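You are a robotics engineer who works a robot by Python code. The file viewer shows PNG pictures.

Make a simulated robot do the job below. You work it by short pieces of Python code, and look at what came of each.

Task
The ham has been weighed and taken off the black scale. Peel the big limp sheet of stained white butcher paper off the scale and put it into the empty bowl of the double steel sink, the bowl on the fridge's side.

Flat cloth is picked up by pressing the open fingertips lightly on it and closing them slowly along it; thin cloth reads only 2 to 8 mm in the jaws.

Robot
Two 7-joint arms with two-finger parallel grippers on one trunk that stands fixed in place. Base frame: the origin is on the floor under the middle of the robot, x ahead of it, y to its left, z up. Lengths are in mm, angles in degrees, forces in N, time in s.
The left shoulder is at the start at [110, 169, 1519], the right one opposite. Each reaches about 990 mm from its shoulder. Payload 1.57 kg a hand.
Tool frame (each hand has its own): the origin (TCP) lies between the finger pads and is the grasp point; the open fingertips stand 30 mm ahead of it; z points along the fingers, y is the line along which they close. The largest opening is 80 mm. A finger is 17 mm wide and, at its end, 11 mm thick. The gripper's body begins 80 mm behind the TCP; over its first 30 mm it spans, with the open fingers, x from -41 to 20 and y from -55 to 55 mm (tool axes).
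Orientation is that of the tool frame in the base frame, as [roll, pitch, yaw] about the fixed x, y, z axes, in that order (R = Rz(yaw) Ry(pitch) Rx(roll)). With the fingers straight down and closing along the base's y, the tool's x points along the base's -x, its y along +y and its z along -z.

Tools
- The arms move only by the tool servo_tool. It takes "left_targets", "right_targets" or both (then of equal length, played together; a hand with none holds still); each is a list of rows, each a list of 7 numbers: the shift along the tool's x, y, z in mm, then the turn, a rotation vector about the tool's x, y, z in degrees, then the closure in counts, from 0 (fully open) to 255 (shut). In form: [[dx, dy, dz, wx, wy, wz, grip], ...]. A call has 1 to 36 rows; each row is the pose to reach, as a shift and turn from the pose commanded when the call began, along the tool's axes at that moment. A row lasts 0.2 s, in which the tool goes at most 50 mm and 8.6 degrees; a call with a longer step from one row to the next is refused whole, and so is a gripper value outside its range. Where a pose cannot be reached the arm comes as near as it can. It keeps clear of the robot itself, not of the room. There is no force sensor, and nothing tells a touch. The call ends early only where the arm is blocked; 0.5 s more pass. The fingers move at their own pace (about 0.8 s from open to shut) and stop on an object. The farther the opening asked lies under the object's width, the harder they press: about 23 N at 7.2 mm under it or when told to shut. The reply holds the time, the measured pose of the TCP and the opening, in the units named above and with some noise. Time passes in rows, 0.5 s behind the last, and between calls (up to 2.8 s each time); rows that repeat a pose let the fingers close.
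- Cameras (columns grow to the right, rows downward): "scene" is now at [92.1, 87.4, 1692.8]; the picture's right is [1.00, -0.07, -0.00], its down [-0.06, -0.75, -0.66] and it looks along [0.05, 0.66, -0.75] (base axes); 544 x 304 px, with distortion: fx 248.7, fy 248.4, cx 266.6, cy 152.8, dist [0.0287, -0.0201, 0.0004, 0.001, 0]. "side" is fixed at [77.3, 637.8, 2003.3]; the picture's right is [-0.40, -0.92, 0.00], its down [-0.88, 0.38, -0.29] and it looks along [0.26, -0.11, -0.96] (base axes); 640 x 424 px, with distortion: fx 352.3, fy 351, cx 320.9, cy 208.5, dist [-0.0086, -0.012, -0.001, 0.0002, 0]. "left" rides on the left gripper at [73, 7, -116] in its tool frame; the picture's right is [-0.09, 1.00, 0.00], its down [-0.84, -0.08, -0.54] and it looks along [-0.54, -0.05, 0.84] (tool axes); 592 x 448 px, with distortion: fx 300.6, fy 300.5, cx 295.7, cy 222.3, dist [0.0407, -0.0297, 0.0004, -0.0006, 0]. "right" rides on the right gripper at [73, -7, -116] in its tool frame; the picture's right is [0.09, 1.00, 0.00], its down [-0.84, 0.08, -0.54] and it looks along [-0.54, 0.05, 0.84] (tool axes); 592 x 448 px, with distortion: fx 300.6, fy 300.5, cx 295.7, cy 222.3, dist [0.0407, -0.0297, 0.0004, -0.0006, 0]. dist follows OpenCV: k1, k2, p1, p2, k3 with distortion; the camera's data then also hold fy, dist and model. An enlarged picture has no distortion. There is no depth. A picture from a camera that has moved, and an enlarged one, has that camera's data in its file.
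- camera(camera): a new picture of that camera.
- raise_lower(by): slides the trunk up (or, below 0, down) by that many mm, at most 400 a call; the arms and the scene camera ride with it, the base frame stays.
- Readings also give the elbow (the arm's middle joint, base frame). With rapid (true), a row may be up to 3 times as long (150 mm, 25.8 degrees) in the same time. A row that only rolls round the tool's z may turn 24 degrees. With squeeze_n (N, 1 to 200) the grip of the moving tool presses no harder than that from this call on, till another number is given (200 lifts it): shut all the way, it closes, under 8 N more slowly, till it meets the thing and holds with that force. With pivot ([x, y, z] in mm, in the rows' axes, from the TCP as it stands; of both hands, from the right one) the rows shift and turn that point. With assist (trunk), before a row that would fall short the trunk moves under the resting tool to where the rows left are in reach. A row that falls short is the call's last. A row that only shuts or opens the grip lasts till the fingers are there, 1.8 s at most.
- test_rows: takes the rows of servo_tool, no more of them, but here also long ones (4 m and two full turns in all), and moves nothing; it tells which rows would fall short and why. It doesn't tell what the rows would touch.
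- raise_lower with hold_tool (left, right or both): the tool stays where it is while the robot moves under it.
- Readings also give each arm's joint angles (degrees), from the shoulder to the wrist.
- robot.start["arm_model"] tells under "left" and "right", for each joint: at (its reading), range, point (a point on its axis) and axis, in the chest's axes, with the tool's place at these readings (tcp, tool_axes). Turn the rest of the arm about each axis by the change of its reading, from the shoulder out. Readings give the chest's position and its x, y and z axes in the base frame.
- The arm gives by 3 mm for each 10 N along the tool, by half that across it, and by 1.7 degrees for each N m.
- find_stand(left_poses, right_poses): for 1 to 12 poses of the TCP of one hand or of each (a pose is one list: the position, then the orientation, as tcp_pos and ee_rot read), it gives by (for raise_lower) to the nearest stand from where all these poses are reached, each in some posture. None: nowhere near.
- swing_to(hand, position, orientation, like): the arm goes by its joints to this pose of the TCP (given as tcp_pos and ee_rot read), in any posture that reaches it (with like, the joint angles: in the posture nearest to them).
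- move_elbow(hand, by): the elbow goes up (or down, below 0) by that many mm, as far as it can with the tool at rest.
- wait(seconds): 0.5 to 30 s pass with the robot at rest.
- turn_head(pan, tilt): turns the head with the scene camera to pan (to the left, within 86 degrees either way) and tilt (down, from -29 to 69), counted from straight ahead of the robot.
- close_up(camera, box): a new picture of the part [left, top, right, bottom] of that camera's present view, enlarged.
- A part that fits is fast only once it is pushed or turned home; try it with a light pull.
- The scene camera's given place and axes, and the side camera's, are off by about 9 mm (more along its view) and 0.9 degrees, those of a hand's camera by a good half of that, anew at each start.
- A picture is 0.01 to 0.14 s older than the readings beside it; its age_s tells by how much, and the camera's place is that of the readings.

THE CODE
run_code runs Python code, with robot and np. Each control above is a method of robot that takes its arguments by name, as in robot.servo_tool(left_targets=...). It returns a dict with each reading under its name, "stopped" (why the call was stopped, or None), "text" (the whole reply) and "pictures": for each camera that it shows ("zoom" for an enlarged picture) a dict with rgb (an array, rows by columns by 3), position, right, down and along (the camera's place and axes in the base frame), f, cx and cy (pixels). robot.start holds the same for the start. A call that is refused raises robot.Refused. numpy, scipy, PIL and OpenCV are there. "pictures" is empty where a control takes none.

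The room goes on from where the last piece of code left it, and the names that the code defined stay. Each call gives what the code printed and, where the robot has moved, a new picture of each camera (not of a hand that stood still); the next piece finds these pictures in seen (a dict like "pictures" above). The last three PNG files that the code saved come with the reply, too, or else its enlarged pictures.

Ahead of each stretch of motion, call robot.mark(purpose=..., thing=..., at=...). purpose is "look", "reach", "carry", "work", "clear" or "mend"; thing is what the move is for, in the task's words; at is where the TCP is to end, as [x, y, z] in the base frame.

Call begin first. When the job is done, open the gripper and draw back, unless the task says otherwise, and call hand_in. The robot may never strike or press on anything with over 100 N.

Request:
begin()

```text
The code runs in /workdir/runs/start0.
clock: 0.0
left_tcp_pos: [654.6, 169.5, 1236.6]
left_ee_rot: [-179.9, -0.1, -179.8]
left_gripper_width: 80.0
left_joint angles: [49.0, 35.0, -31.0, 5.6, 15.2, -39.6, 19.6]
left_elbow: [470.0, 234.7, 1455.1]
right_tcp_pos: [593.6, 23.5, 1251.0]
right_ee_rot: [180.0, -0.1, -179.9]
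right_gripper_width: 80.1
right_joint angles: [35.6, 37.0, -35.2, 5.8, 22.7, -39.5, 44.9]
right_elbow: [454.4, -109.9, 1472.1]
trunk travel left (down, up): [-833.0, 57.0]
chest position: [4.8, 1.4, 1434.2]
chest axes: [[1.0, 0.0, -0.0033], [0.0, 1.0, -0.0005], [0.0033, 0.0005, 1.0]]
head pan, tilt: [85.7, 48.5]
at 0 s; pictures: scene, right, left, side
```

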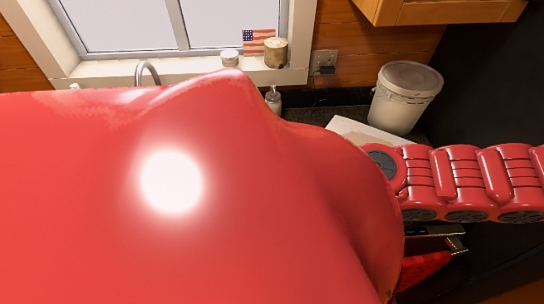

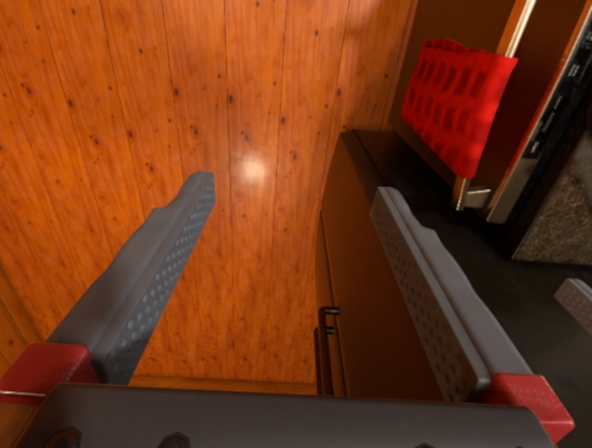

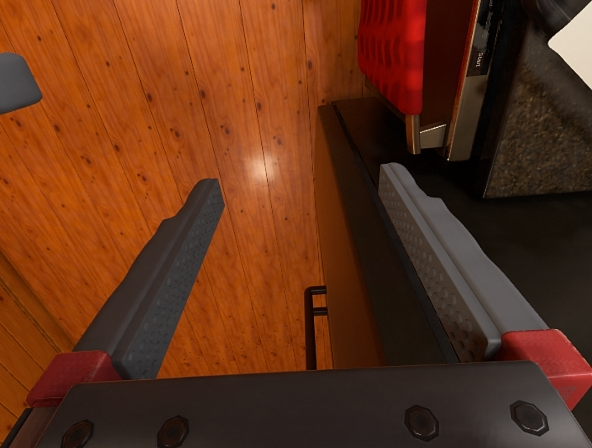

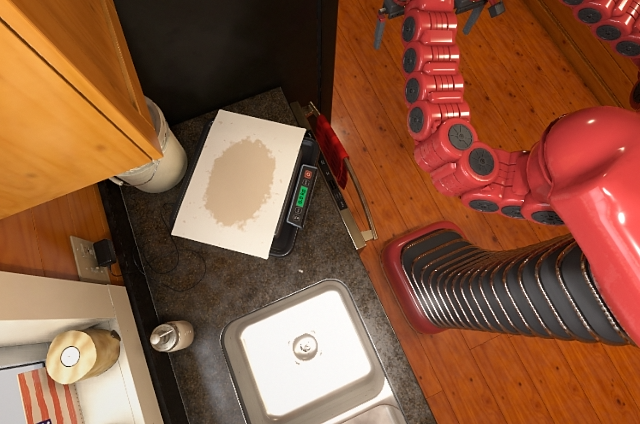

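```python
import numpy as np, cv2
from PIL import Image
print(robot.start.keys())
print(robot.start["arm_model"])
for k,p in robot.start["pictures"].items():
    print(k,{a:b for a,b in p.items() if a!='rgb'})
r=robot.close_up(camera="side",box=[140,80,400,300]); Image.fromarray(r['pictures']['zoom']['rgb']).save('z1.png')
z1=r['pictures']['zoom']
print({a:b for a,b in z1.items() if a!='rgb'}, z1['rgb'].shape)
r=robot.close_up(camera="side",box=[180,244,450,424]); Image.fromarray(r['pictures']['zoom']['rgb']).save('z2.png')
z2=r['pictures']['zoom']
r=robot.close_up(camera="scene",box=[290,20,544,300]); Image.fromarray(r['pictures']['zoom']['rgb']).save('z3.png')
z3=r['pictures']['zoom']
```

```text
dict_keys(['stopped', 'text', 'clock', 'left_tcp_pos', 'left_ee_rot', 'left_gripper_width', 'left_joint angles', 'left_elbow', 'right_tcp_pos', 'right_ee_rot', 'right_gripper_width', 'right_joint angles', 'right_elbow', 'trunk travel left (down, up)', 'chest position', 'chest axes', 'head pan, tilt', 'pictures', 'arm_model'])
{'left': {'at': [49.01, 35.02, -30.97, 5.64, 15.19, -39.6, 19.61], 'range': [[-141.0, 141.0], [-24.0, 37.0], [-36.0, 36.0], [-17.0, 37.0], [-164.0, 164.0], [-39.0, 39.0], [-172.0, 172.0]], 'point': [[105.0, 168.6, 86.0], [162.7, 234.5, -65.6], [252.7, 293.0, -37.4], [465.0, 233.0, 23.5], [512.4, 216.1, 51.5], [645.5, 168.9, 23.3], [645.8, 168.9, -36.7]], 'axis': [[-0.0033, -0.0005, 1.0], [2.2646, -1.9676, 0.0065], [-0.3475, -0.3936, 1.9298], [-0.8118, -3.8066, -0.9225], [-0.8231, 0.2934, -0.4862], [-1.0044, -2.8269, -0.0052], [-0.0054, 0.0001, 1.0]], 'slides': [False, False, False, False, False, False, False], 'tcp': [646.6, 168.8, -191.7], 'tool_axes': [[-1.0, -0.0009, -0.0054], [-0.0009, 1.0, -0.0001], [0.0054, -0.0001, -1.0]]}, 'right': {'at': [35.65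, 37.04, -35.21, 5.84, 22.72, -39.55, 44.87], 'range': [[-141.0, 141.0], [-24.0, 37.0], [-36.0, 36.0], [-17.0, 37.0], [-164.0, 164.0], [-39.0, 39.0], [-172.0, 172.0]], 'point': [[105.0, -170.1, 85.8], [178.6, -222.5, -60.7], [277.2, -252.4, -22.7], [448.4, -113.2, 37.7], [484.1, -77.6, 65.6], [584.2, 22.0, 37.0], [584.5, 22.1, -23.0]], 'axis': [[0.0033, 0.0005, -1.0], [-1.7485, -2.4378, -0.0069], [0.5915, -0.4189, -1.864], [2.0716, -3.1387, 1.3627], [0.6195, 0.6187, 0.4832], [2.1167, -2.1259, 0.0082], [0.0052, 0.0013, -1.0]], 'slides': [False, False, False, False, False, False, False], 'tcp': [585.3, 22.3, -178.0], 'tool_axes': [[-1.0, 0.0, -0.0052], [0.0, 1.0, 0.0013], [0.0052, 0.0013, -1.0]]}}
scene {'position': array([  92.1,   87.4, 1692.8]), 'right': array([ 0.9972, -0.0743, -0.0033]), 'down': array([-0.0578, -0.747 , -0.6623]), 'along': array([ 0.0468,  0.6606, -0.7493]), 'f': 248.7, 'cx': 266.6, 'cy': 152.8, 'fy': 248.4, 'dist': array([ 0.0287, -0.0201,  0.0004,  0.001 ,  0.    ]), 'model': 'radial', 'age_s': 0.028}
right {'position': array([ 520.7,   16.4, 1365.3]), 'right': array([-0.0905,  0.9958,  0.0015]), 'down': array([0.8376, 0.0753, 0.5411]), 'along': array([ 0.5388,  0.0503, -0.8409]), 'f': 300.6, 'cx': 295.7, 'cy': 222.3, 'fy': 300.5, 'dist': array([ 0.0407, -0.0297,  0.0004, -0.0006,  0.    ]), 'model': 'radial', 'age_s': 0.048}
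left {'position': array([ 582. ,  176.7, 1352.4]), 'right': array([ 0.0915,  0.9958, -0.0016]), 'down': array([ 0.8381, -0.0762,  0.5402]), 'along': array([ 0.5379, -0.0508, -0.8416]), 'f': 300.6, 'cx': 295.7, 'cy': 222.3, 'fy': 300.5, 'dist': array([ 0.0407, -0.0297,  0.0004, -0.0006,  0.    ]), 'model': 'radial', 'age_s': 0.035}
side {'position': array([  77.3,  637.8, 2003.3]), 'right': array([-0.4007, -0.9162,  0.    ]), 'down': array([-0.8778,  0.384 , -0.2863]), 'along': array([ 0.2623, -0.1147, -0.9581]), 'f': 352.3, 'cx': 320.9, 'cy': 208.5, 'fy': 351.0, 'dist': array([-0.0086, -0.012 , -0.001 ,  0.0002,  0.    ]), 'model': 'radial', 'age_s': 0.051}
{'position': array([  77.3,  637.8, 2003.3]), 'right': array([-0.4007, -0.9162,  0.    ]), 'down': array([-0.8778,  0.384 , -0.2863]), 'along': array([ 0.2623, -0.1147, -0.9581]), 'f': 670.6, 'cx': 417.6, 'cy': 246.4, 'age_s': 0.051} (422, 640, 3)
at 0 s; pictures: z1.png, z2.png, z3.png
```

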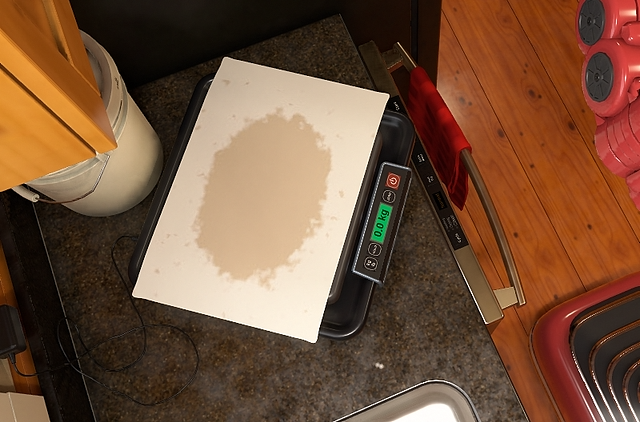

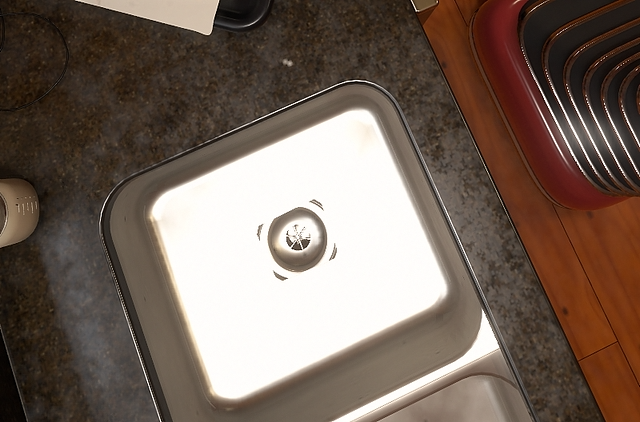

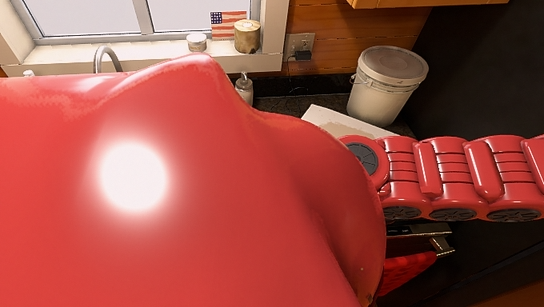

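```python
def ray(p,u,v):
    if 'dist' in p and p['dist'] is not None:
        K=np.array([[p['f'],0,p['cx']],[0,p.get('fy',p['f']),p['cy']],[0,0,1]])
        xy=cv2.undistortPoints(np.array([[[u,v]]],float),K,np.array(p['dist'],float))[0,0]
    else:
        xy=[(u-p['cx'])/p['f'],(v-p['cy'])/p.get('fy',p['f'])]
    d=np.array(p['along'])+xy[0]*np.array(p['right'])+xy[1]*np.array(p['down'])
    return np.array(p['position'],float),d/np.linalg.norm(d)
def onz(p,u,v,z):
    o,d=ray(p,u,v); return o+d*(z-o[2])/d[2]
def tri(*obs):
    A=np.zeros((3,3));b=np.zeros(3);rs=[]
    for p,u,v in obs:
        o,d=ray(p,u,v);M=np.eye(3)-np.outer(d,d);A+=M;b+=M@o;rs.append((o,M))
    X=np.linalg.solve(A,b)
    return X.round(1),[round(float(np.linalg.norm(M@(X-o))),1) for o,M in rs]
def proj(p,X):
    d=np.array(X,float)-p['position']
    c=np.array([d@p['right'],d@p['down'],d@p['along']])
    if 'dist' in p and p['dist'] is not None:
        K=np.array([[p['f'],0,p['cx']],[0,p.get('fy',p['f']),p['cy']],[0,0,1]])
        return cv2.projectPoints(c[None],np.zeros(3),np.zeros(3),K,np.array(p['dist'],float))[0][0,0]
    return np.array([p['cx']+p['f']*c[0]/c[2],p['cy']+p['f']*c[1]/c[2]])
def zoom(cam,box,name):
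    r=robot.close_up(camera=cam,box=box); z=r['pictures']['zoom']; Image.fromarray(z['rgb']).save(name); return z
za=zoom('scene',[310,55,455,145],'za.png')
zb=zoom('left',[440,0,592,114],'zb.png')
zc=zoom('side',[235,100,345,270],'zc.png')
S=robot.start['pictures']
print(tri((S['scene'],336,116),(S['side'],172,234)))
print(tri((S['left'],548,42),(S['side'],306,129)))
```

```text
(array([482.8, 969.7, 925.6]), [0.4, 0.4])
(array([623.7, 448.3, 973.1]), [4.8, 4.8])
at 0 s; pictures: za.png, zb.png, zc.png
```

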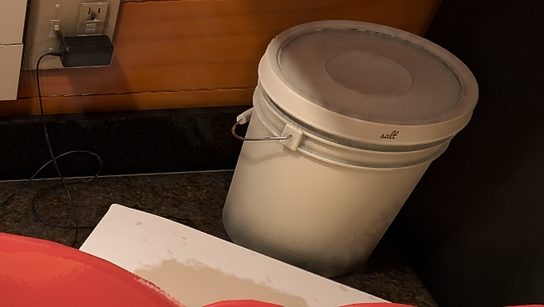

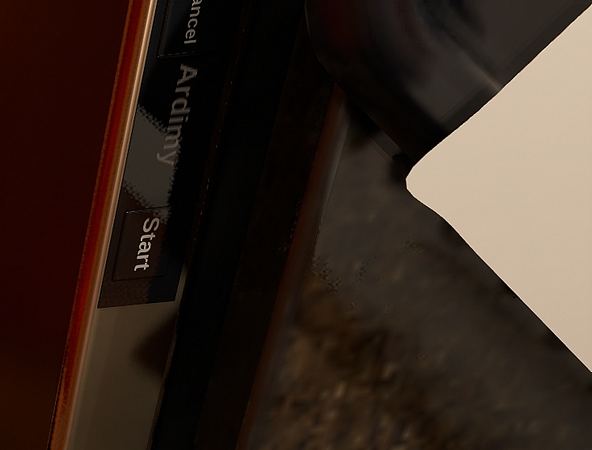

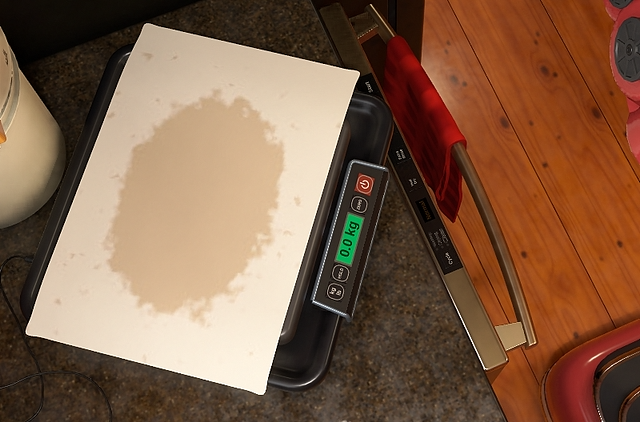

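```python
print('corner', tri((za,113,204),(zc,27,332)))
print('corner', tri((zb,405,180),(zc,360,73)))
print('start txt', tri((zb,143,243),(zc,368,87)))
print('counter corner', tri((S['left'],484,197),(z1,340,14)))
print('counter corner R', tri((S['right'],513,259),(z1,340,14)),tri((S['right'],513,259),(S['left'],484,197)))
print('dw corner',tri((S['left'],450,160),(S['right'],489,221)))
for z in (930,950,970):
    print(z,[onz(zc,u,v,z).round() for u,v in [(146,24),(360,73),(264,394),(27,332)]])
for z in (880,900,920):
    print('sink',z,[onz(z2,u,v,z).round() for u,v in [(100,205),(375,72),(503,346),(160,422),(340,422),(298,238)]])
    print('counter',[onz(z2,u,v,z).round() for u,v in [(411,0),(603,422)]], onz(z1,340,14,z).round(), onz(z1,150,82,z).round())
print('soap',tri((S['scene'],272,87),(S['side'],157,337)))
print('candle',tri((S['scene'],276,41),(S['side'],70,357)))
print('plug',tri((za,88,43),(S['side'],104,252)))
print('cab',tri((S['scene'],376,26),(S['side'],162,157)))
```

```text
corner (array([477.8, 966.5, 936. ]), [1.8, 1.8])
corner (array([623.8, 448.5, 971.8]), [3.7, 3.7])
start txt (array([647.5, 428.1, 875.8]), [6.0, 6.0])
counter corner (array([844.1, 458.8, 919.5]), [5.4, 5.4])
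counter corner R (array([850.6, 459. , 920.2]), [0.4, 0.4]) (array([834.3, 445. , 935. ]), [5.3, 5.3])
dw corner (array([787.7, 406. , 886.5]), [4.4, 4.4])
930 [array([841., 687., 930.]), array([650., 442., 930.]), array([290., 723., 930.]), array([482., 968., 930.])]
950 [array([827., 686., 950.]), array([639., 446., 950.]), array([286., 722., 950.]), array([474., 962., 950.])]
970 [array([813., 685., 970.]), array([629., 449., 970.]), array([282., 720., 970.]), array([467., 956., 970.])]
sink 880 [array([149., 940., 880.]), array([161., 540., 880.]), array([-210.,  534.,  880.]), array([-117.,  954.,  880.]), array([-205.,  753.,  880.]), array([  8., 719., 880.])]
counter [array([231., 453., 880.]), array([-333.,  460.,  880.])] [879. 452. 880.] [884. 836. 880.]
sink 900 [array([147., 934., 900.]), array([159., 542., 900.]), array([-205.,  535.,  900.]), array([-114.,  948.,  900.]), array([-200.,  751.,  900.]), array([  9., 717., 900.])]
counter [array([229., 456., 900.]), array([-326.,  463.,  900.])] [865. 456. 900.] [869. 833. 900.]
sink 920 [array([146., 929., 920.]), array([158., 544., 920.]), array([-200.,  537.,  920.]), array([-110.,  942.,  920.]), array([-195.,  749.,  920.]), array([ 11., 716., 920.])]
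counter [array([226., 459., 920.]), array([-318.,  466.,  920.])] [850. 459. 920.] [855. 829. 920.]
soap (array([ 188.1, 1045.7, 1050.6]), [2.4, 2.4])
candle (array([ 209.3, 1166.3, 1200.5]), [2.4, 2.4])
plug (array([ 438.7, 1089. , 1107.8]), [0.4, 0.4])
cab (array([ 453.5,  798.2, 1399.5]), [1.0, 1.0])
at 0 s; pictures: none, as the robot has not moved
```

```python
from scipy.spatial.transform import Rotation as Rot, Slerp
from scipy.interpolate import CubicSpline
Rd=np.diag([-1.,1,-1])
def Rdown(yaw,tilt=0):  # tilt>0: fingers lean away from the camera side (outward)
    return Rot.from_euler('z',yaw,degrees=True).as_matrix()@Rot.from_euler('y',-tilt,degrees=True).as_matrix()@Rd
def eul(R): return Rot.from_matrix(R).as_euler('xyz',degrees=True).round(1).tolist()
cur={'p':np.array(robot.start['left_tcp_pos'],float),'R':Rot.from_euler('xyz',robot.start['left_ee_rot'],degrees=True).as_matrix()}
def rows_of(poses):
    out=[]
    for p,R,g in poses:
        out.append([*(cur['R'].T@(np.array(p,float)-cur['p'])).round(2).tolist(),*np.degrees(Rot.from_matrix(cur['R'].T@R).as_rotvec()).round(3).tolist(),int(round(g))])
    return out
def show(r):
    for k in ('stopped','clock','left_tcp_pos','left_ee_rot','left_gripper_width','left_joint angles','left_elbow','chest position','right_tcp_pos'): print(k,r.get(k))
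def go(poses,**kw):
    r=robot.servo_tool(left_targets=rows_of(poses),**kw)
    cur['p']=np.array(poses[-1][0],float);cur['R']=poses[-1][1]
    show(r);return r
print(Rdown(52,10)[:,2])
for z in (700,730,760): print(z,[onz(z2,u,v,z).round() for u,v in [(150,215),(368,108),(447,300),(215,402),(298,238)]])
o,d=ray(S['scene'],145,63)
for y in (850,950,1020): print('faucet',(o+d*(y-o[1])/d[1]).round())
seq=[([600,450,1200],Rdown(28),0),([548,702,1120],Rdown(52),0),([548,702,998],Rdown(52),0),([520,690,1150],Rdown(52),255),([440,680,1280],Rdown(58),255),([220,720,1280],Rdown(75),255),([-20,735,1250],Rdown(90),255),([-20,735,1000],Rdown(90),255),([-20,735,830],Rdown(90),255)]
print(robot.test_rows(left_targets=rows_of(seq))['text'])
```

```text
[ 0.10690849  0.13683663 -0.98480775]
700 [array([116., 923., 700.]), array([128., 557., 700.]), array([-169.,  564.,  700.]), array([-156.,  924.,  700.]), array([ -3., 732., 700.])]
730 [array([116., 917., 730.]), array([127., 559., 730.]), array([-163.,  566.,  730.]), array([-151.,  918.,  730.]), array([ -1., 729., 730.])]
760 [array([115., 910., 760.]), array([126., 561., 760.]), array([-157.,  568.,  760.]), array([-145.,  911.,  760.]), array([  1., 727., 760.])]
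faucet [-238.  850. 1290.]
faucet [-281.  950. 1237.]
faucet [-311. 1020. 1200.]
left hand would fall short: row 2, 3, 4, 5, 6, 7, 9 (row 2: the arm can't take that pose from this posture; short by 127.0 mm and 11.0 degrees; the last pose is in reach with the trunk moved by -100.0 mm; with assist the robot looks for a place from which the rows are in reach)
at 0 s; pictures: scene, side
```

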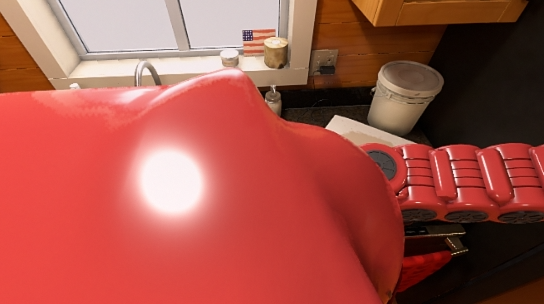

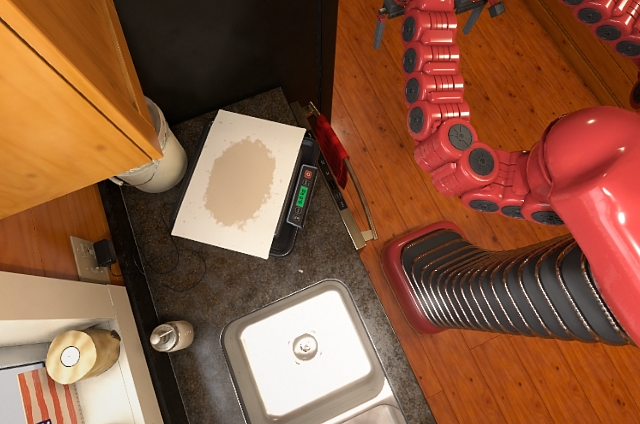

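```python
C0=np.array([548,702.]); us=np.array([0.615,0.788]); ul=np.array([0.788,-0.615])
for back in (0,40,80,110):
  for tilt in (0,10,20,30):
    p=C0-back*us
    try:
        r=robot.find_stand(left_poses=[[*p,995,*eul(Rdown(52,tilt))]])
        print(back,tilt,r['text'][:200].replace('\n',' | '))
    except robot.Refused as e: print(back,tilt,'ref',e)
```

```text
0 0 by: None
0 10 by: None
0 20 by: -300.0
0 30 by: -200.0
40 0 by: None
40 10 by: -200.0
40 20 by: -100.0
40 30 by: -100.0
80 0 by: -200.0
80 10 by: -100.0
80 20 by: -100.0
80 30 by: 0.0
110 0 by: -100.0
110 10 by: -100.0
110 20 by: 0.0
110 30 by: 0.0
at 0 s; pictures: scene, side
```

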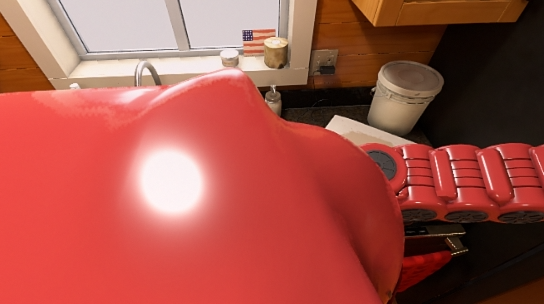

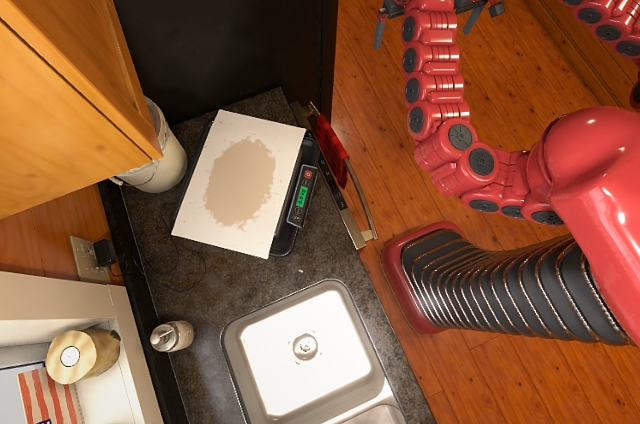

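```python
def test(seq,dz=0):
    s=[(np.array(p,float)+[0,0,-dz],R,g) for p,R,g in seq]
    return robot.test_rows(left_targets=rows_of(s))['text'].replace('\n',' | ')[:260]
for dz in (0,-100,-150,-200):
  for back,tilt in ((40,20),(60,15),(60,20),(80,10),(80,15)):
    p=C0-back*us
    seq=[([600,420,1200+dz*0.5],Rdown(28,tilt/2),0),([*(p-20*us),1100],Rdown(52,tilt),0),([*p,995],Rdown(52,tilt),0),([*(p-10*us),1150],Rdown(53,tilt+5),255),([400,660,1290],Rdown(60,30),255),([200,720,1300],Rdown(80,30),255),([-20,710,1280],Rdown(90,30),255),([-20,720,1050],Rdown(90,20),255),([-20,725,880],Rdown(90,15),255)]
    print(dz,back,tilt,test(seq,dz))
```

```text
0 40 20 left hand would fall short: row 1, 2, 3, 4, 5, 6, 7, 8, 9 (row 1: joint 3, 6 at its end (1 is at the shoulder); short by 178.0 mm and 21.0 degrees; another posture of the arm reaches the last pose; with assist the robot looks for a place from which the rows ar
0 60 15 left hand would fall short: row 1, 2, 3, 4, 5, 6, 7, 8, 9 (row 1: joint 3, 6 at its end (1 is at the shoulder); short by 161.0 mm and 17.0 degrees; another posture of the arm reaches the last pose; with assist the robot looks for a place from which the rows ar
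0 60 20 left hand would fall short: row 1, 2, 3, 4, 5, 6, 7, 8, 9 (row 1: joint 3, 6 at its end (1 is at the shoulder); short by 178.0 mm and 21.0 degrees; another posture of the arm reaches the last pose; with assist the robot looks for a place from which the rows ar
0 80 10 left hand would fall short: row 1, 2, 3, 4, 5, 6, 7, 8, 9 (row 1: joint 3, 6 at its end (1 is at the shoulder); short by 124.0 mm and 13.0 degrees; another posture of the arm reaches the last pose; with assist the robot looks for a place from which the rows ar
0 80 15 left hand would fall short: row 1, 2, 3, 4, 5, 6, 7, 8, 9 (row 1: joint 3, 6 at its end (1 is at the shoulder); short by 161.0 mm and 17.0 degrees; another posture of the arm reaches the last pose; with assist the robot looks for a place from which the rows ar
-100 40 20 left hand would fall short: row 1, 2, 3, 4, 5, 6, 7, 8, 9 (row 1: joint 3, 6 at its end (1 is at the shoulder); short by 153.0 mm and 18.0 degrees; another posture of the arm reaches the last pose; with assist the robot looks for a place from which the rows ar
-100 60 15 left hand would fall short: row 1, 2, 5, 6, 7, 8, 9 (row 1: joint 3, 6 at its end (1 is at the shoulder); short by 106.0 mm and 12.0 degrees; another posture of the arm reaches the last pose; with assist the robot looks for a place from which the rows are in r
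-100 60 20 left hand would fall short: row 1, 2, 3, 4, 5, 6, 7, 8, 9 (row 1: joint 3, 6 at its end (1 is at the shoulder); short by 153.0 mm and 18.0 degrees; another posture of the arm reaches the last pose; with assist the robot looks for a place from which the rows ar
-100 80 10 left hand would fall short: row 5, 6, 7, 8, 9 (row 5: joint 3, 6 at its end (1 is at the shoulder); short by 94.0 mm and 9.0 degrees; another posture of the arm reaches the last pose; with assist the robot looks for a place from which the rows are in reach)
-100 80 15 left hand would fall short: row 1, 2, 3, 4, 5, 6, 7, 8, 9 (row 1: joint 3, 6 at its end (1 is at the shoulder); short by 106.0 mm and 12.0 degrees; another posture of the arm reaches the last pose; with assist the robot looks for a place from which the rows ar
-150 40 20 left hand would fall short: row 1, 2, 5, 6, 7, 8, 9 (row 1: joint 3, 6 at its end (1 is at the shoulder); short by 117.0 mm and 13.0 degrees; another posture of the arm reaches the last pose; with assist the robot looks for a place from which the rows are in r
-150 60 15 left hand would fall short: row 5, 6, 7, 8, 9 (row 5: joint 2, 6 at its end (1 is at the shoulder); short by 53.0 mm and 3.0 degrees; another posture of the arm reaches the last pose; with assist the robot looks for a place from which the rows are in reach)
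-150 60 20 left hand would fall short: row 1, 2, 3, 4, 5, 6, 7, 8, 9 (row 1: joint 3, 6 at its end (1 is at the shoulder); short by 117.0 mm and 13.0 degrees; another posture of the arm reaches the last pose; with assist the robot looks for a place from which the rows ar
-150 80 10 left hand would fall short: row 5, 6, 7, 8, 9 (row 5: joint 2, 6 at its end (1 is at the shoulder); short by 74.0 mm and 7.0 degrees; another posture of the arm reaches the last pose; with assist the robot looks for a place from which the rows are in reach)
-150 80 15 left hand would fall short: row 5, 6, 7, 8, 9 (row 5: joint 2, 6 at its end (1 is at the shoulder); short by 55.0 mm and 4.0 degrees; another posture of the arm reaches the last pose; with assist the robot looks for a place from which the rows are in reach)
-200 40 20 left hand would fall short: row 5, 6, 7, 8, 9 (row 5: joint 2, 6 at its end (1 is at the shoulder); short by 104.0 mm and 5.0 degrees; another posture of the arm reaches the last pose; with assist the robot looks for a place from which the rows are in reach)
-200 60 15 left hand would fall short: row 1, 5, 6, 7, 8, 9 (row 1: joint 2, 6 at its end (1 is at the shoulder); short by 55.0 mm and 6.0 degrees; another posture of the arm reaches the last pose; with assist the robot looks for a place from which the rows are in reach)
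-200 60 20 left hand would fall short: row 5, 6, 7, 8, 9 (row 5: joint 2, 6 at its end (1 is at the shoulder); short by 108.0 mm and 5.0 degrees; another posture of the arm reaches the last pose; with assist the robot looks for a place from which the rows are in reach)
-200 80 10 left hand would fall short: row 1, 2, 5, 6, 7, 8, 9 (row 1: joint 2, 6 at its end (1 is at the shoulder); short by 110.0 mm and 11.0 degrees; another posture of the arm reaches the last pose; with assist the robot looks for a place from which the rows are in r
-200 80 15 left hand would fall short: row 1, 5, 6, 7, 8, 9 (row 1: joint 2, 6 at its end (1 is at the shoulder); short by 55.0 mm and 6.0 degrees; another posture of the arm reaches the last pose; with assist the robot looks for a place from which the rows are in reach)
at 0 s; pictures: scene, side
```

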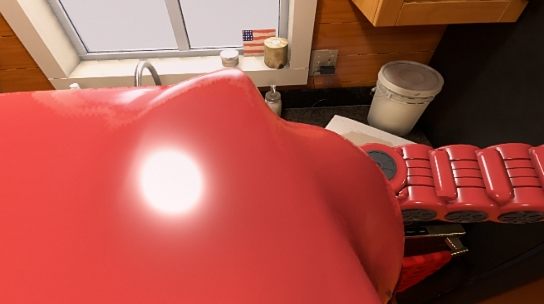

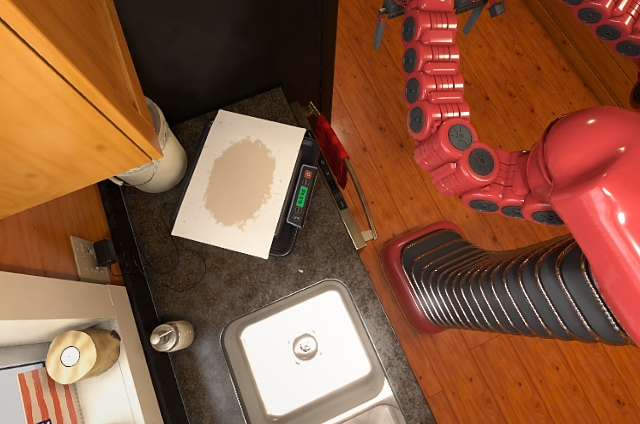

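```python
from scipy.optimize import least_squares
AM=robot.start['arm_model']['left']
q0=np.array(AM['at']);rng=np.array(AM['range']);PT=np.array(AM['point']);AX=np.array(AM['axis'])
chest=np.array(robot.start['chest position']);CA=np.array(robot.start['chest axes']).T
def fk(q,dz=0):
    p=np.array(AM['tcp']);R=np.array(AM['tool_axes']).T
    for i in range(6,-1,-1):
        M=Rot.from_rotvec(AX[i]*np.radians(q[i]-q0[i])).as_matrix()
        p=PT[i]+M@(p-PT[i]);R=M@R
    return chest+[0,0,dz]+CA@p,CA@R
print(fk(q0))
def ik(p,R,dz,seed):
    def f(q):
        a,b=fk(q,dz);return np.r_[a-p,3*np.degrees(Rot.from_matrix(b.T@R).as_rotvec()),0.01*(q-seed)]
    s=least_squares(f,np.clip(seed,rng[:,0]+.6,rng[:,1]-.6),bounds=(rng[:,0]+.5,rng[:,1]-.5),max_nfev=40)
    return s.x,np.linalg.norm(s.fun[:6])
sh=np.array([110,169.]);u=np.array([np.cos(np.radians(52)),np.sin(np.radians(52))])
import time;t=time.time()
for z in (1500,1400,1300,1200,1100,1000,950):
    line=[]
    for rr in (540,580,620,660):
        ok=[]
        for tl in range(0,71,10):
            e=min(ik(np.r_[sh+rr*u,z],Rdown(52,tl),0,np.array(s))[1] for s in ([80,28,-15,8,10,-30,0],))
            if e<2: ok.append(tl)
        line.append(f"{rr}:{ok}")
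    print(z,line)
print(time.time()-t)
```

```text
(array([ 650.76739,  170.10415, 1240.28182]), array([[-1.00001782e+00, -9.00330000e-04,  2.10000000e-03],
       [-9.02700000e-04,  9.99999950e-01, -6.00000000e-04],
       [-2.09955000e-03, -5.97030000e-04, -1.00001777e+00]]))
1500 ['540:[]', '580:[]', '620:[]', '660:[60, 70]']
1400 ['540:[]', '580:[]', '620:[40, 70]', '660:[40, 50, 60, 70]']
1300 ['540:[]', '580:[20]', '620:[10, 20]', '660:[20, 30, 40]']
1200 ['540:[0]', '580:[0, 10, 70]', '620:[10, 20, 70]', '660:[20, 30, 40, 50, 70]']
1100 ['540:[0, 10, 20, 30, 40, 50, 60, 70]', '580:[0, 10, 20, 30, 50, 60, 70]', '620:[10, 20, 30, 40, 60, 70]', '660:[20, 30, 40, 70]']
1000 ['540:[0, 10, 20, 50, 60, 70]', '580:[0, 10, 20, 30, 60, 70]', '620:[10, 20, 30, 40, 50, 60, 70]', '660:[20, 30, 40, 50, 60, 70]']
950 ['540:[0, 10, 20, 30, 50, 60, 70]', '580:[10, 20, 30, 40, 50, 60, 70]', '620:[20, 30, 40, 50, 60, 70]', '660:[30, 40, 50, 60, 70]']
17.054941177368164
at 0 s; pictures: none, as the robot has not moved
```

```python
def fkv(Q):
    n=len(Q);p=np.tile(np.array(AM['tcp']),(n,1));z=np.tile(np.array(AM['tool_axes'])[2],(n,1))
    for i in range(6,-1,-1):
        M=Rot.from_rotvec(np.radians(Q[:,i]-q0[i])[:,None]*AX[i]);p=PT[i]+M.apply(p-PT[i]);z=M.apply(z)
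    return chest+p@CA.T,z@CA.T
rs=np.random.default_rng(0);res=[]
for k in range(6):
    Q=rs.uniform(rng[:,0],rng[:,1],(1000000,7));Q[:,0]=q0[0];Q[:,6]=q0[6];Q[:,1]=rs.uniform(0,37,len(Q));Q[:,4]=rs.uniform(-90,90,len(Q));Q[:,5]=rs.uniform(-39,5,len(Q))
    p,z=fkv(Q);d=p[:,:2]-sh;rr=np.linalg.norm(d,axis=1);e=d/rr[:,None]
    out=(z[:,:2]*e).sum(1);sd=z[:,1]*e[:,0]-z[:,0]*e[:,1];tl=np.degrees(np.arctan2(out,-z[:,2]))
    m=(abs(sd)<0.08)&(rr>480)&(tl>-15)&(tl<90);res.append(np.c_[rr,p[:,2],tl,Q][m])
W=np.vstack(res);print(W.shape)
for zz in range(1500,899,-50):
    s=f"{zz}: "
    for rr in (520,560,600,640,680):
        m=(abs(W[:,0]-rr)<8)&(abs(W[:,1]-zz)<10);t=np.sort(W[m,2])
        if len(t)==0: s+=f"{rr}:-   ";continue
        br=np.where(np.diff(t)>9)[0];a=np.r_[0,br+1];b=np.r_[br,len(t)-1]
        s+=f"{rr}:"+",".join(f"{t[i]:.0f}..{t[j]:.0f}" for i,j in zip(a,b))+"   "
    print(s)
```

```text
(341436, 10)
1500: 520:82..85   560:79..89   600:60..89   640:55..90   680:50..89   
1450: 520:-   560:76..85   600:48..48,76..90   640:44..90   680:36..90   
1400: 520:-   560:67..67,77..77   600:36..47,64..90   640:31..89   680:32..90   
1350: 520:-   560:62..72   600:33..40,59..90   640:18..90   680:24..90   
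1300: 520:-   560:23..23,58..64   600:4..33,55..90   640:12..90   680:21..90   
1250: 520:-1..-1   560:-6..17,50..64   600:-0..90   640:9..90   680:18..90   
1200: 520:-14..8,42..51,85..85   560:-9..22,36..90   600:-2..90   640:7..90   680:17..90   
1150: 520:-14..17,35..53,76..88   560:-13..90   600:-2..90   640:6..90   680:15..90   
1100: 520:-14..90   560:-13..90   600:-4..90   640:7..90   680:17..90   
1050: 520:-15..87   560:-12..90   600:-4..90   640:9..90   680:19..90   
1000: 520:-15..74,84..90   560:-9..90   600:1..90   640:11..90   680:25..90   
950: 520:-15..90   560:-6..90   600:4..90   640:16..88   680:32..78   
900: 520:-9..88   560:0..86   600:13..82   640:24..73   680:-
at 0 s; pictures: none, as the robot has not moved
```

```python
def pol(a,r,z): return np.array([sh[0]+r*np.cos(np.radians(a)),sh[1]+r*np.sin(np.radians(a)),z])
aC=np.degrees(np.arctan2(702-169,548-110));print(aC,np.hypot(702-169,548-110))
for dz in (0,-50,-100):
  for rr,tilt in ((600,12),(610,15),(620,18),(630,20),(640,22)):
    seq=[(pol(18,545+(rr-545)*.35,1205+dz),Rdown(18,tilt*.3),0),(pol(38,545+(rr-545)*.7,1160+dz*.5),Rdown(38,tilt*.7),0),(pol(aC,rr-15,1100),Rdown(52,tilt),0),(pol(aC,rr,995),Rdown(52,tilt),0),
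         (pol(aC,rr+5,1150),Rdown(52,tilt+2),255),(pol(58,625,1240),Rdown(58,22),255),(pol(66,630,1290),Rdown(64,25),255),(pol(85,620,1290),Rdown(78,25),255),(pol(101,605,1240),Rdown(90,20),255),(pol(103,570,1050),Rdown(90,15),255),(pol(103,560,890),Rdown(90,15),255)]
    print(dz,rr,tilt,test(seq,dz)[:170])
```

```text
50.587879263964965 689.8789748934229
0 600 12 every row is in reach
0 610 15 every row is in reach
0 620 18 every row is in reach
0 630 20 every row is in reach
0 640 22 every row is in reach
-50 600 12 every row is in reach
-50 610 15 every row is in reach
-50 620 18 every row is in reach
-50 630 20 every row is in reach
-50 640 22 every row is in reach
-100 600 12 left hand would fall short: row 9, 10, 11 (row 9: joint 1, 6 at its end (1 is at the shoulder); short by 23.0 mm and 2.0 degrees; another posture of the arm reaches the l
-100 610 15 left hand would fall short: row 10, 11 (row 10: joint 3, 6 at its end (1 is at the shoulder); short by 86.0 mm and 2.0 degrees; another posture of the arm reaches the las
-100 620 18 left hand would fall short: row 10, 11 (row 10: joint 3, 6 at its end (1 is at the shoulder); short by 86.0 mm and 2.0 degrees; another posture of the arm reaches the las
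-100 630 20 left hand would fall short: row 10, 11 (row 10: joint 3, 6 at its end (1 is at the shoulder); short by 86.0 mm and 2.0 degrees; another posture of the arm reaches the las
-100 640 22 left hand would fall short: row 10, 11 (row 10: joint 3, 6 at its end (1 is at the shoulder); short by 86.0 mm and 2.0 degrees; another posture of the arm reaches the las
at 0 s; pictures: scene, side
```

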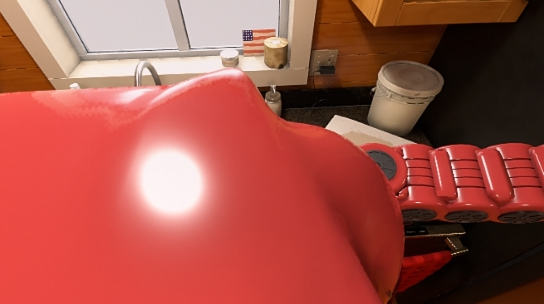

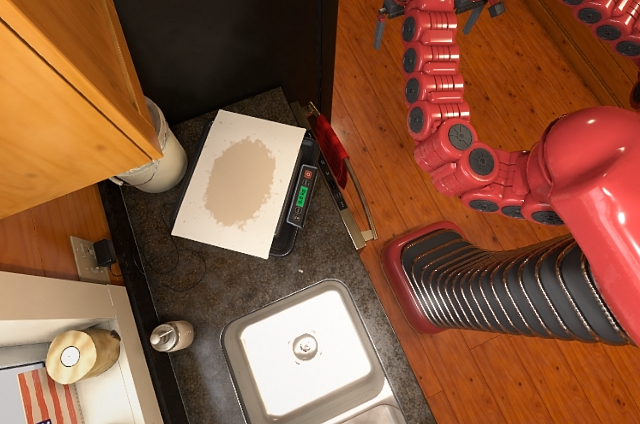

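```python
from scipy.interpolate import PchipInterpolator
def path(keys,g,vmax=44,ramp=3,wmax=7.0):
    # keys: rows of x,y,z,yaw,tilt ; first is the present pose
    K=np.array(keys,float)
    d=np.maximum(np.linalg.norm(np.diff(K[:,:3],axis=0),axis=1),np.linalg.norm(np.diff(K[:,3:],axis=0),axis=1)*vmax/wmax)
    s=np.r_[0,np.cumsum(d)];f=PchipInterpolator(s,K) if len(K)>2 else (lambda t:K[0]+np.outer(t/s[-1],K[1]-K[0]))
    t=np.linspace(0,s[-1],600);P=f(t)
    L=np.r_[0,np.cumsum(np.maximum(np.linalg.norm(np.diff(P[:,:3],axis=0),axis=1),np.linalg.norm(np.diff(P[:,3:],axis=0),axis=1)*vmax/wmax))]
    n=2
    while True:
        i=np.arange(n);w=np.minimum(1,np.minimum(i+1,n-i)/(ramp+1.));st=w/w.sum()*L[-1]
        if st.max()<=vmax:break
        n+=1
    Pk=f(np.interp(np.cumsum(st),L,t))
    return [(k[:3],Rdown(k[3],k[4]),g) for k in Pk]
TILT=15
tipdir=Rdown(52,TILT)[:,2]
grasp_nom=pol(aC,612,999)
hover=grasp_nom-tipdir*85
keys=[[*cur['p'],0,0],[*pol(10,556,1222),10,2.5],[*pol(20,567,1198),20,5.5],[*pol(30,578,1168),31,9],[*pol(41,586,1130),42,12.5],[*hover,52,TILT]]
P=path(keys,0);print(len(P),hover)
t=robot.test_rows(left_targets=rows_of(P))['text'];print(t)
if 'every row' in t:
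    robot.mark(purpose="reach",thing="butcher paper on the scale",at=hover.round().tolist())
    r=go(P)
```

```text
16 [ 485.0107908   624.49482377 1081.10369523]
every row is in reach
stopped None
clock 4.7
left_tcp_pos [484.9, 626.1, 1082.9]
left_ee_rot [-180.0, 15.1, -128.1]
left_gripper_width 80.0
left_joint angles [85.3, 17.3, -30.1, 15.4, -38.7, -36.1, -3.5]
left_elbow [334.6, 419.1, 1272.8]
chest position [4.7, 3.4, 1431.3]
right_tcp_pos [593.2, 24.0, 1250.4]
at 5 s; pictures: scene, left, side
```

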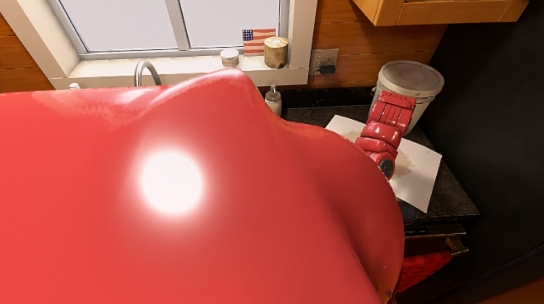

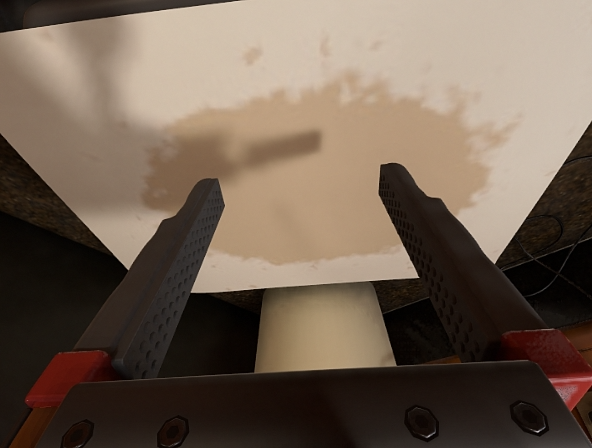

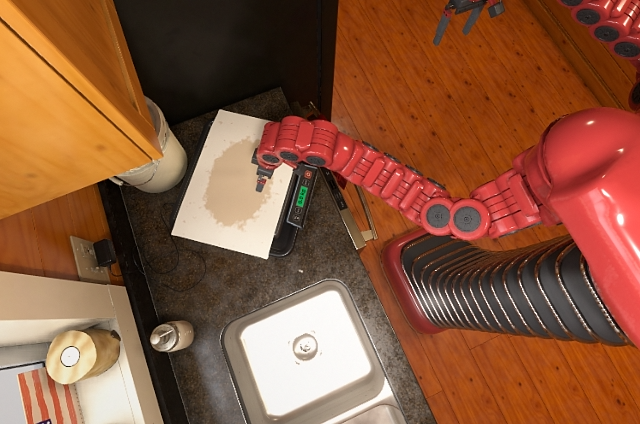

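```python
H1=dict(seen);L1=H1['left']
print({a:b for a,b in L1.items() if a!='rgb'})
def rect(p,z,ext=(260,190),res=1.0):
    a=np.arange(-ext[0],ext[0],res);b=np.arange(ext[1],-ext[1],-res)
    A,B=np.meshgrid(a,b);XY=C0+A[...,None]*ul+B[...,None]*us
    X=np.dstack([XY,np.full(A.shape,float(z))]).reshape(-1,3)-p['position']
    c=np.c_[X@p['right'],X@p['down'],X@p['along']];x=c[:,0]/c[:,2];y=c[:,1]/c[:,2]
    if p.get('dist') is not None:
        k1,k2,p1,p2,k3=p['dist'];r2=x*x+y*y;f=1+k1*r2+k2*r2*r2
        x,y=x*f+2*p1*x*y+p2*(r2+2*x*x),y*f+p1*(r2+2*y*y)+2*p2*x*y
        x[r2>2.5]=99
    u=(p['cx']+p['f']*x).reshape(A.shape).astype('f4');v=(p['cy']+p.get('fy',p['f'])*y).reshape(A.shape).astype('f4')
    return cv2.remap(p['rgb'],u,v,cv2.INTER_LINEAR)
im=np.hstack([rect(zc,970),rect(L1,970)]);Image.fromarray(im).save('rect.png')
zs=zoom('scene',[320,100,480,225],'zs.png')
zd=zoom('side',[240,140,340,230],'zd.png')
```

```text
{'position': array([ 417. ,  551.2, 1176.8]), 'right': array([-0.728 ,  0.6851,  0.0264]), 'down': array([0.475 , 0.4763, 0.7399]), 'along': array([ 0.4943,  0.5513, -0.6722]), 'f': 300.6, 'cx': 295.7, 'cy': 222.3, 'fy': 300.5, 'dist': array([ 0.0407, -0.0297,  0.0004, -0.0006,  0.    ]), 'model': 'radial', 'age_s': 0.041}
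at 5 s; pictures: rect.png, zs.png, zd.png
```

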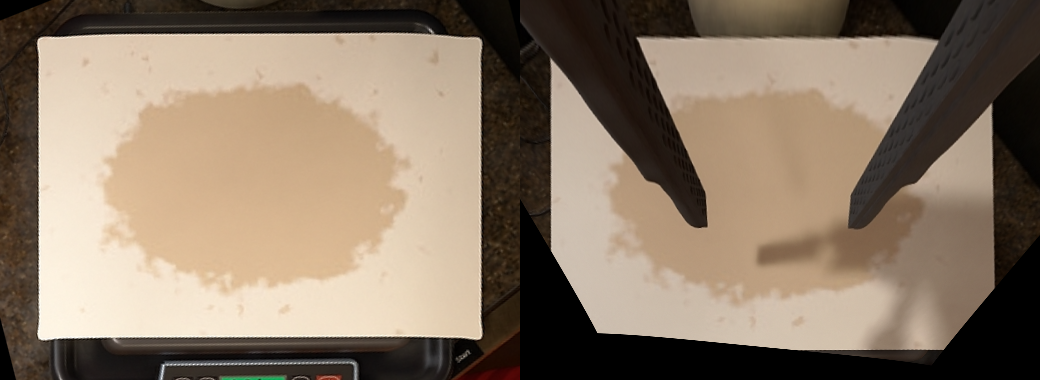

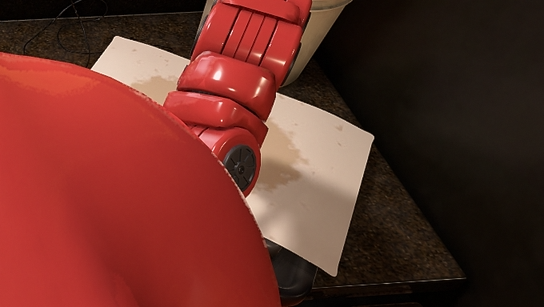

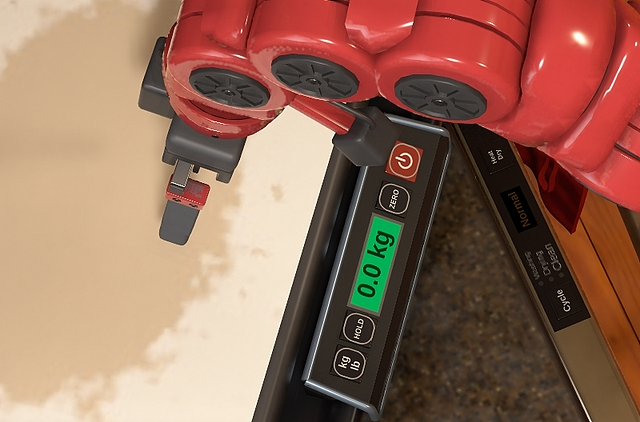

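```python
def hp(im):
    g=im.astype('f4');g=(g[...,2]+5)/(g[...,0]+5)
    return cv2.GaussianBlur(g,(0,0),1.5)-cv2.GaussianBlur(g,(0,0),9)
a=hp(rect(zc,970));bimg=rect(L1,970);b=hp(bimg)
pts=[(120,235),(150,262),(185,275),(225,283),(262,280),(283,306),(215,307),(330,275),(115,185),(180,95),(230,90),(290,90),(330,110),(252,78),(339,48),(125,135),(365,255)]
src=[];dst=[]
for x,y in pts:
    T=a[y-14:y+15,x-14:x+15];Sx=b[max(0,y-30):y+35,x-32:x+27]
    m=cv2.matchTemplate(Sx,T,cv2.TM_CCOEFF_NORMED);_,v,_,l=cv2.minMaxLoc(m)
    d=(x-32+l[0]+14,max(0,y-30)+l[1]+14)
    if v>0.75:
        Xs=np.r_[C0+(x-260)*ul+(190-y)*us,970];Xd=np.r_[C0+(d[0]-260)*ul+(190-d[1])*us,970]
        print((x,y),d,round(v,2),tri((zc,*proj(zc,Xs)),(L1,*proj(L1,Xd))));src.append((x,y));dst.append(d)
M,inl=cv2.estimateAffinePartial2D(np.array(src,'f4'),np.array(dst,'f4'),ransacReprojThreshold=4);sc=np.hypot(M[0,0],M[0,1]);print(M,sc,inl.ravel())
hL=L1['position'][2]-970;hS=2003.3-970
print('dz by scale',(sc-1)/(sc/hL-1/hS))
print('A',tri((zs,374,135),(zc,146,24)),'B',tri((zs,335,277),(zc,360,73)),tri((zs,335,277),(zb,405,180)))
```

```text
(120, 235) (106, 244) 0.98 (array([400.1, 748.4, 980.9]), [6.7, 6.7])
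(150, 262) (138, 272) 0.99 (array([407.5, 709. , 980.5]), [6.6, 6.6])
(185, 275) (175, 286) 0.99 (array([427.3, 677.6, 978.8]), [6.6, 6.6])
(225, 283) (216, 294) 0.99 (array([454.2, 647.5, 977.1]), [6.5, 6.5])
(262, 280) (255, 291) 0.99 (array([488.9, 628.5, 967.5]), [6.0, 6.0])
(283, 306) (277, 318) 0.98 (array([490.7, 594.3, 964.3]), [6.3, 6.3])
(215, 307) (206, 318) 0.88 (array([431. , 633.9, 981.8]), [6.2, 6.2])
(330, 275) (325, 286) 0.99 (array([565.8, 591.7, 931.6]), [2.8, 2.8])
(115, 185) (101, 193) 0.99 (array([426.8, 791.5, 979. ]), [6.8, 6.8])
(180, 95) (173, 100) 0.92 (array([538.3, 825.9, 971.7]), [3.9, 3.9])
(230, 90) (220, 96) 0.99 (array([579.2, 799.9, 971.8]), [5.3, 5.3])
(290, 90) (283, 95) 0.99 (array([630.1, 763.9, 968.8]), [3.6, 3.6])
(330, 110) (324, 116) 0.99 (array([652. , 723.9, 965.6]), [2.9, 2.9])
(252, 78) (243, 83) 0.99 (array([605. , 796.2, 971.1]), [4.6, 4.6])
(365, 255) (361, 265) 0.95 (array([605.5, 584.9, 940. ]), [0.2, 0.2])
[[ 1.03524598e+00  1.10050215e-03 -1.72755577e+01]
 [-1.10050215e-03  1.03524598e+00  1.43743404e+00]] 1.0352465621211795 [1 1 1 1 1 1 1 1 1 0 0 1 1 0 1]
dz by scale 8.728167156014248
A (array([832.2, 687.6, 938.7]), [2.5, 2.5]) B (array([640.9, 445.1, 942.6]), [2.1, 2.1]) (array([618. , 435.6, 976.3]), [6.2, 6.2])
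at 5 s; pictures: none, as the robot has not moved
```

```python
g1=grasp_nom+np.r_[-4*ul,0];g1[2]=1006
Rg=Rdown(52,TILT);p0=cur['p'].copy()
P=[(p0+(g1-p0)*f,Rg,0) for f in (0.15,0.4,0.63,0.79,0.89,0.95,1.0)]
robot.mark(purpose="reach",thing="butcher paper on the scale",at=g1.round().tolist())
r=go(P);print('cmd',cur['p'])
zd=zoom('side',[240,140,340,230],'zd.png')
zl=zoom('left',[160,100,440,310],'zl.png')
```

```text
stopped None
clock 6.5
left_tcp_pos [495.2, 645.3, 1007.9]
left_ee_rot [-179.9, 15.0, -128.1]
left_gripper_width 80.0
left_joint angles [84.6, 18.3, -24.7, 10.9, -27.6, -30.6, 2.3]
left_elbow [325.0, 442.8, 1238.6]
chest position [4.8, 3.5, 1431.3]
right_tcp_pos [593.3, 24.0, 1250.4]
cmd [ 495.40310858  644.29075999 1006.        ]
at 7 s; pictures: scene, left, side, zd.png, zl.png
```

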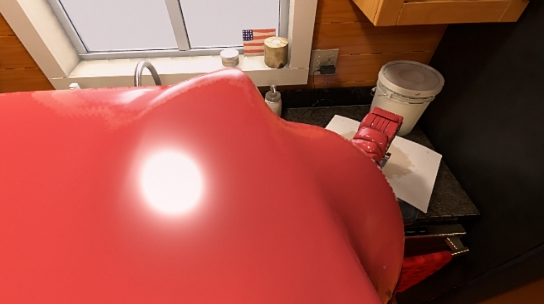

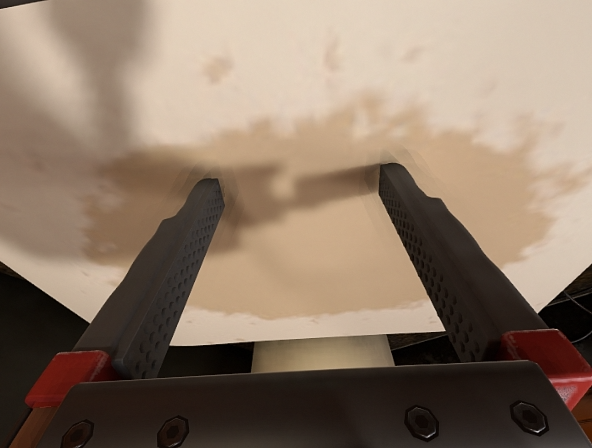

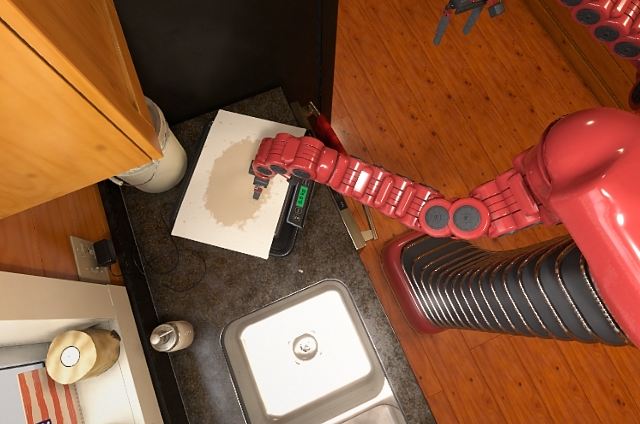

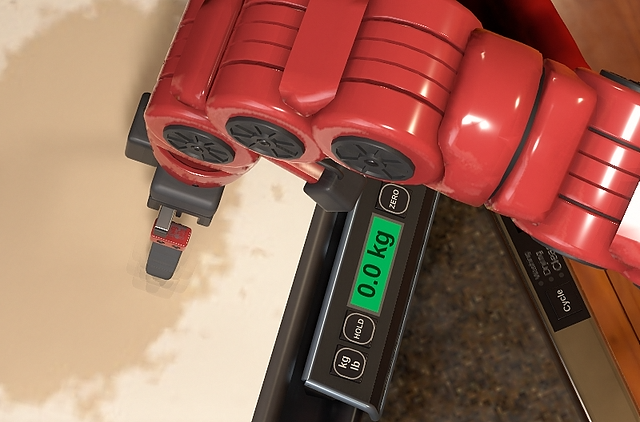

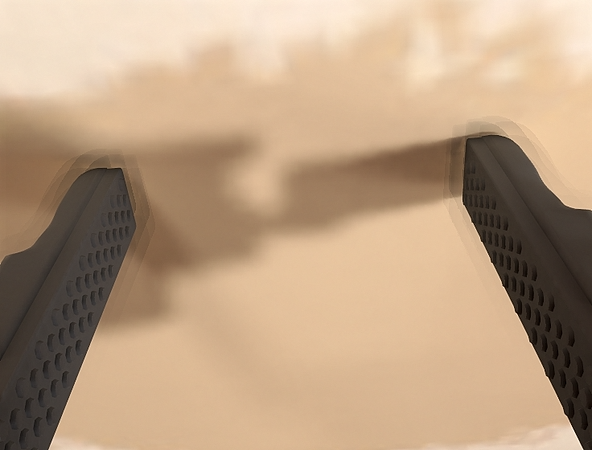

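```python
H2=dict(seen);L2=H2['left']
a=hp(rect(L1,975));b=hp(rect(L2,975))
Xs_=[]
for x,y in [(175,282),(216,290),(255,288),(277,312),(206,312),(325,282),(140,268),(222,100),(283,100),(235,290),(300,290)]:
    T=a[y-12:y+13,x-12:x+13];Sx=b[y-24:y+25,x-24:x+25]
    m=cv2.matchTemplate(Sx,T,cv2.TM_CCOEFF_NORMED);_,v,_,l=cv2.minMaxLoc(m)
    def sub(c,i): 
        return i+0.5*(c[i-1]-c[i+1])/(c[i-1]-2*c[i]+c[i+1]) if 0<i<len(c)-1 else i
    d=(x-12+sub(m[l[1]],l[0]),y-12+sub(m[:,l[0]],l[1]))
    X1=np.r_[C0+(x-260)*ul+(190-y)*us,975];X2=np.r_[C0+(d[0]-260)*ul+(190-d[1])*us,975]
    print((x,y),np.round(d,1),round(v,2),tri((L1,*proj(L1,X1)),(L2,*proj(L2,X2))))
# fingertip corners: 80 mm apart
for (u1,v1),(u2,v2) in (((121,168),(466,139)),((135,222),(463,203))):
    o,d1=ray(zl,u1,v1);o,d2=ray(zl,u2,v2);yv=Rg[:,1]
    s=np.linalg.lstsq(np.c_[-d1,d2],80*yv,rcond=None)[0];print('tip',(o+s[0]*d1).round(1),(o+s[1]*d2).round(1))
```

```text
(175, 282) [174.9 281.2] 1.0 (array([424.6, 680.7, 976.9]), [0.2, 0.2])
(216, 290) [216.5 289.5] 0.96 (array([452. , 649.6, 976.3]), [0.4, 0.4])
(255, 288) [255.9 287.8] 0.97 (array([482.6, 625.9, 979.2]), [0.4, 0.4])
(277, 312) [278.2 311.8] 1.0 (array([483.2, 593.3, 983.9]), [0.2, 0.2])
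(206, 312) [206.7 311.7] 0.99 (array([431. , 641. , 970.9]), [0.3, 0.3])
(325, 282) [332.2 279.1] 0.9 (array([528.5, 584.8, 997.4]), [0.5, 0.5])
(140, 268) [139.3 267. ] 1.0 (array([405.8, 712.3, 977.6]), [0.2, 0.2])
(222, 100) [222.4  98. ] 1.0 (array([571.5, 792.7, 977.8]), [0.3, 0.3])
(283, 100) [283.8  98. ] 1.0 (array([618.5, 755.5, 978. ]), [0.2, 0.2])
(235, 290) [235.5 289.7] 0.98 (array([466.6, 637.7, 976.7]), [0.3, 0.3])
(300, 290) [301.9 288.8] 0.94 (array([513.1, 596.2, 984.7]), [0.1, 0.1])
tip [519.9 615.6 983.1] [456.9 665.  983.2]
tip [528.5 626.8 986.9] [466.3 677.  988.2]
at 7 s; pictures: none, as the robot has not moved
```

```python
p0=cur['p'].copy()
r=go([(p0+[0,0,-4],Rg,0),(p0+[0,0,-7],Rg,0)]);print('cmd',cur['p'], 'offset',np.array(r['left_tcp_pos'])-cur['p'])
zd=zoom('side',[240,140,340,230],'zd.png')
zl=zoom('left',[160,100,440,310],'zl.png')
```

```text
stopped None
clock 7.2
left_tcp_pos [494.9, 645.0, 1007.1]
left_ee_rot [-179.9, 15.5, -128.0]
left_gripper_width 80.0
left_joint angles [84.4, 18.4, -24.3, 10.7, -27.1, -30.2, 2.7]
left_elbow [323.7, 444.8, 1240.0]
chest position [2.3, 0.3, 1432.9]
right_tcp_pos [592.5, 23.3, 1251.3]
cmd [495.40310858 644.29075999 999.        ] offset [-0.50310858  0.70924001  8.1       ]
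at 8 s; pictures: scene, side, zd.png, zl.png
```

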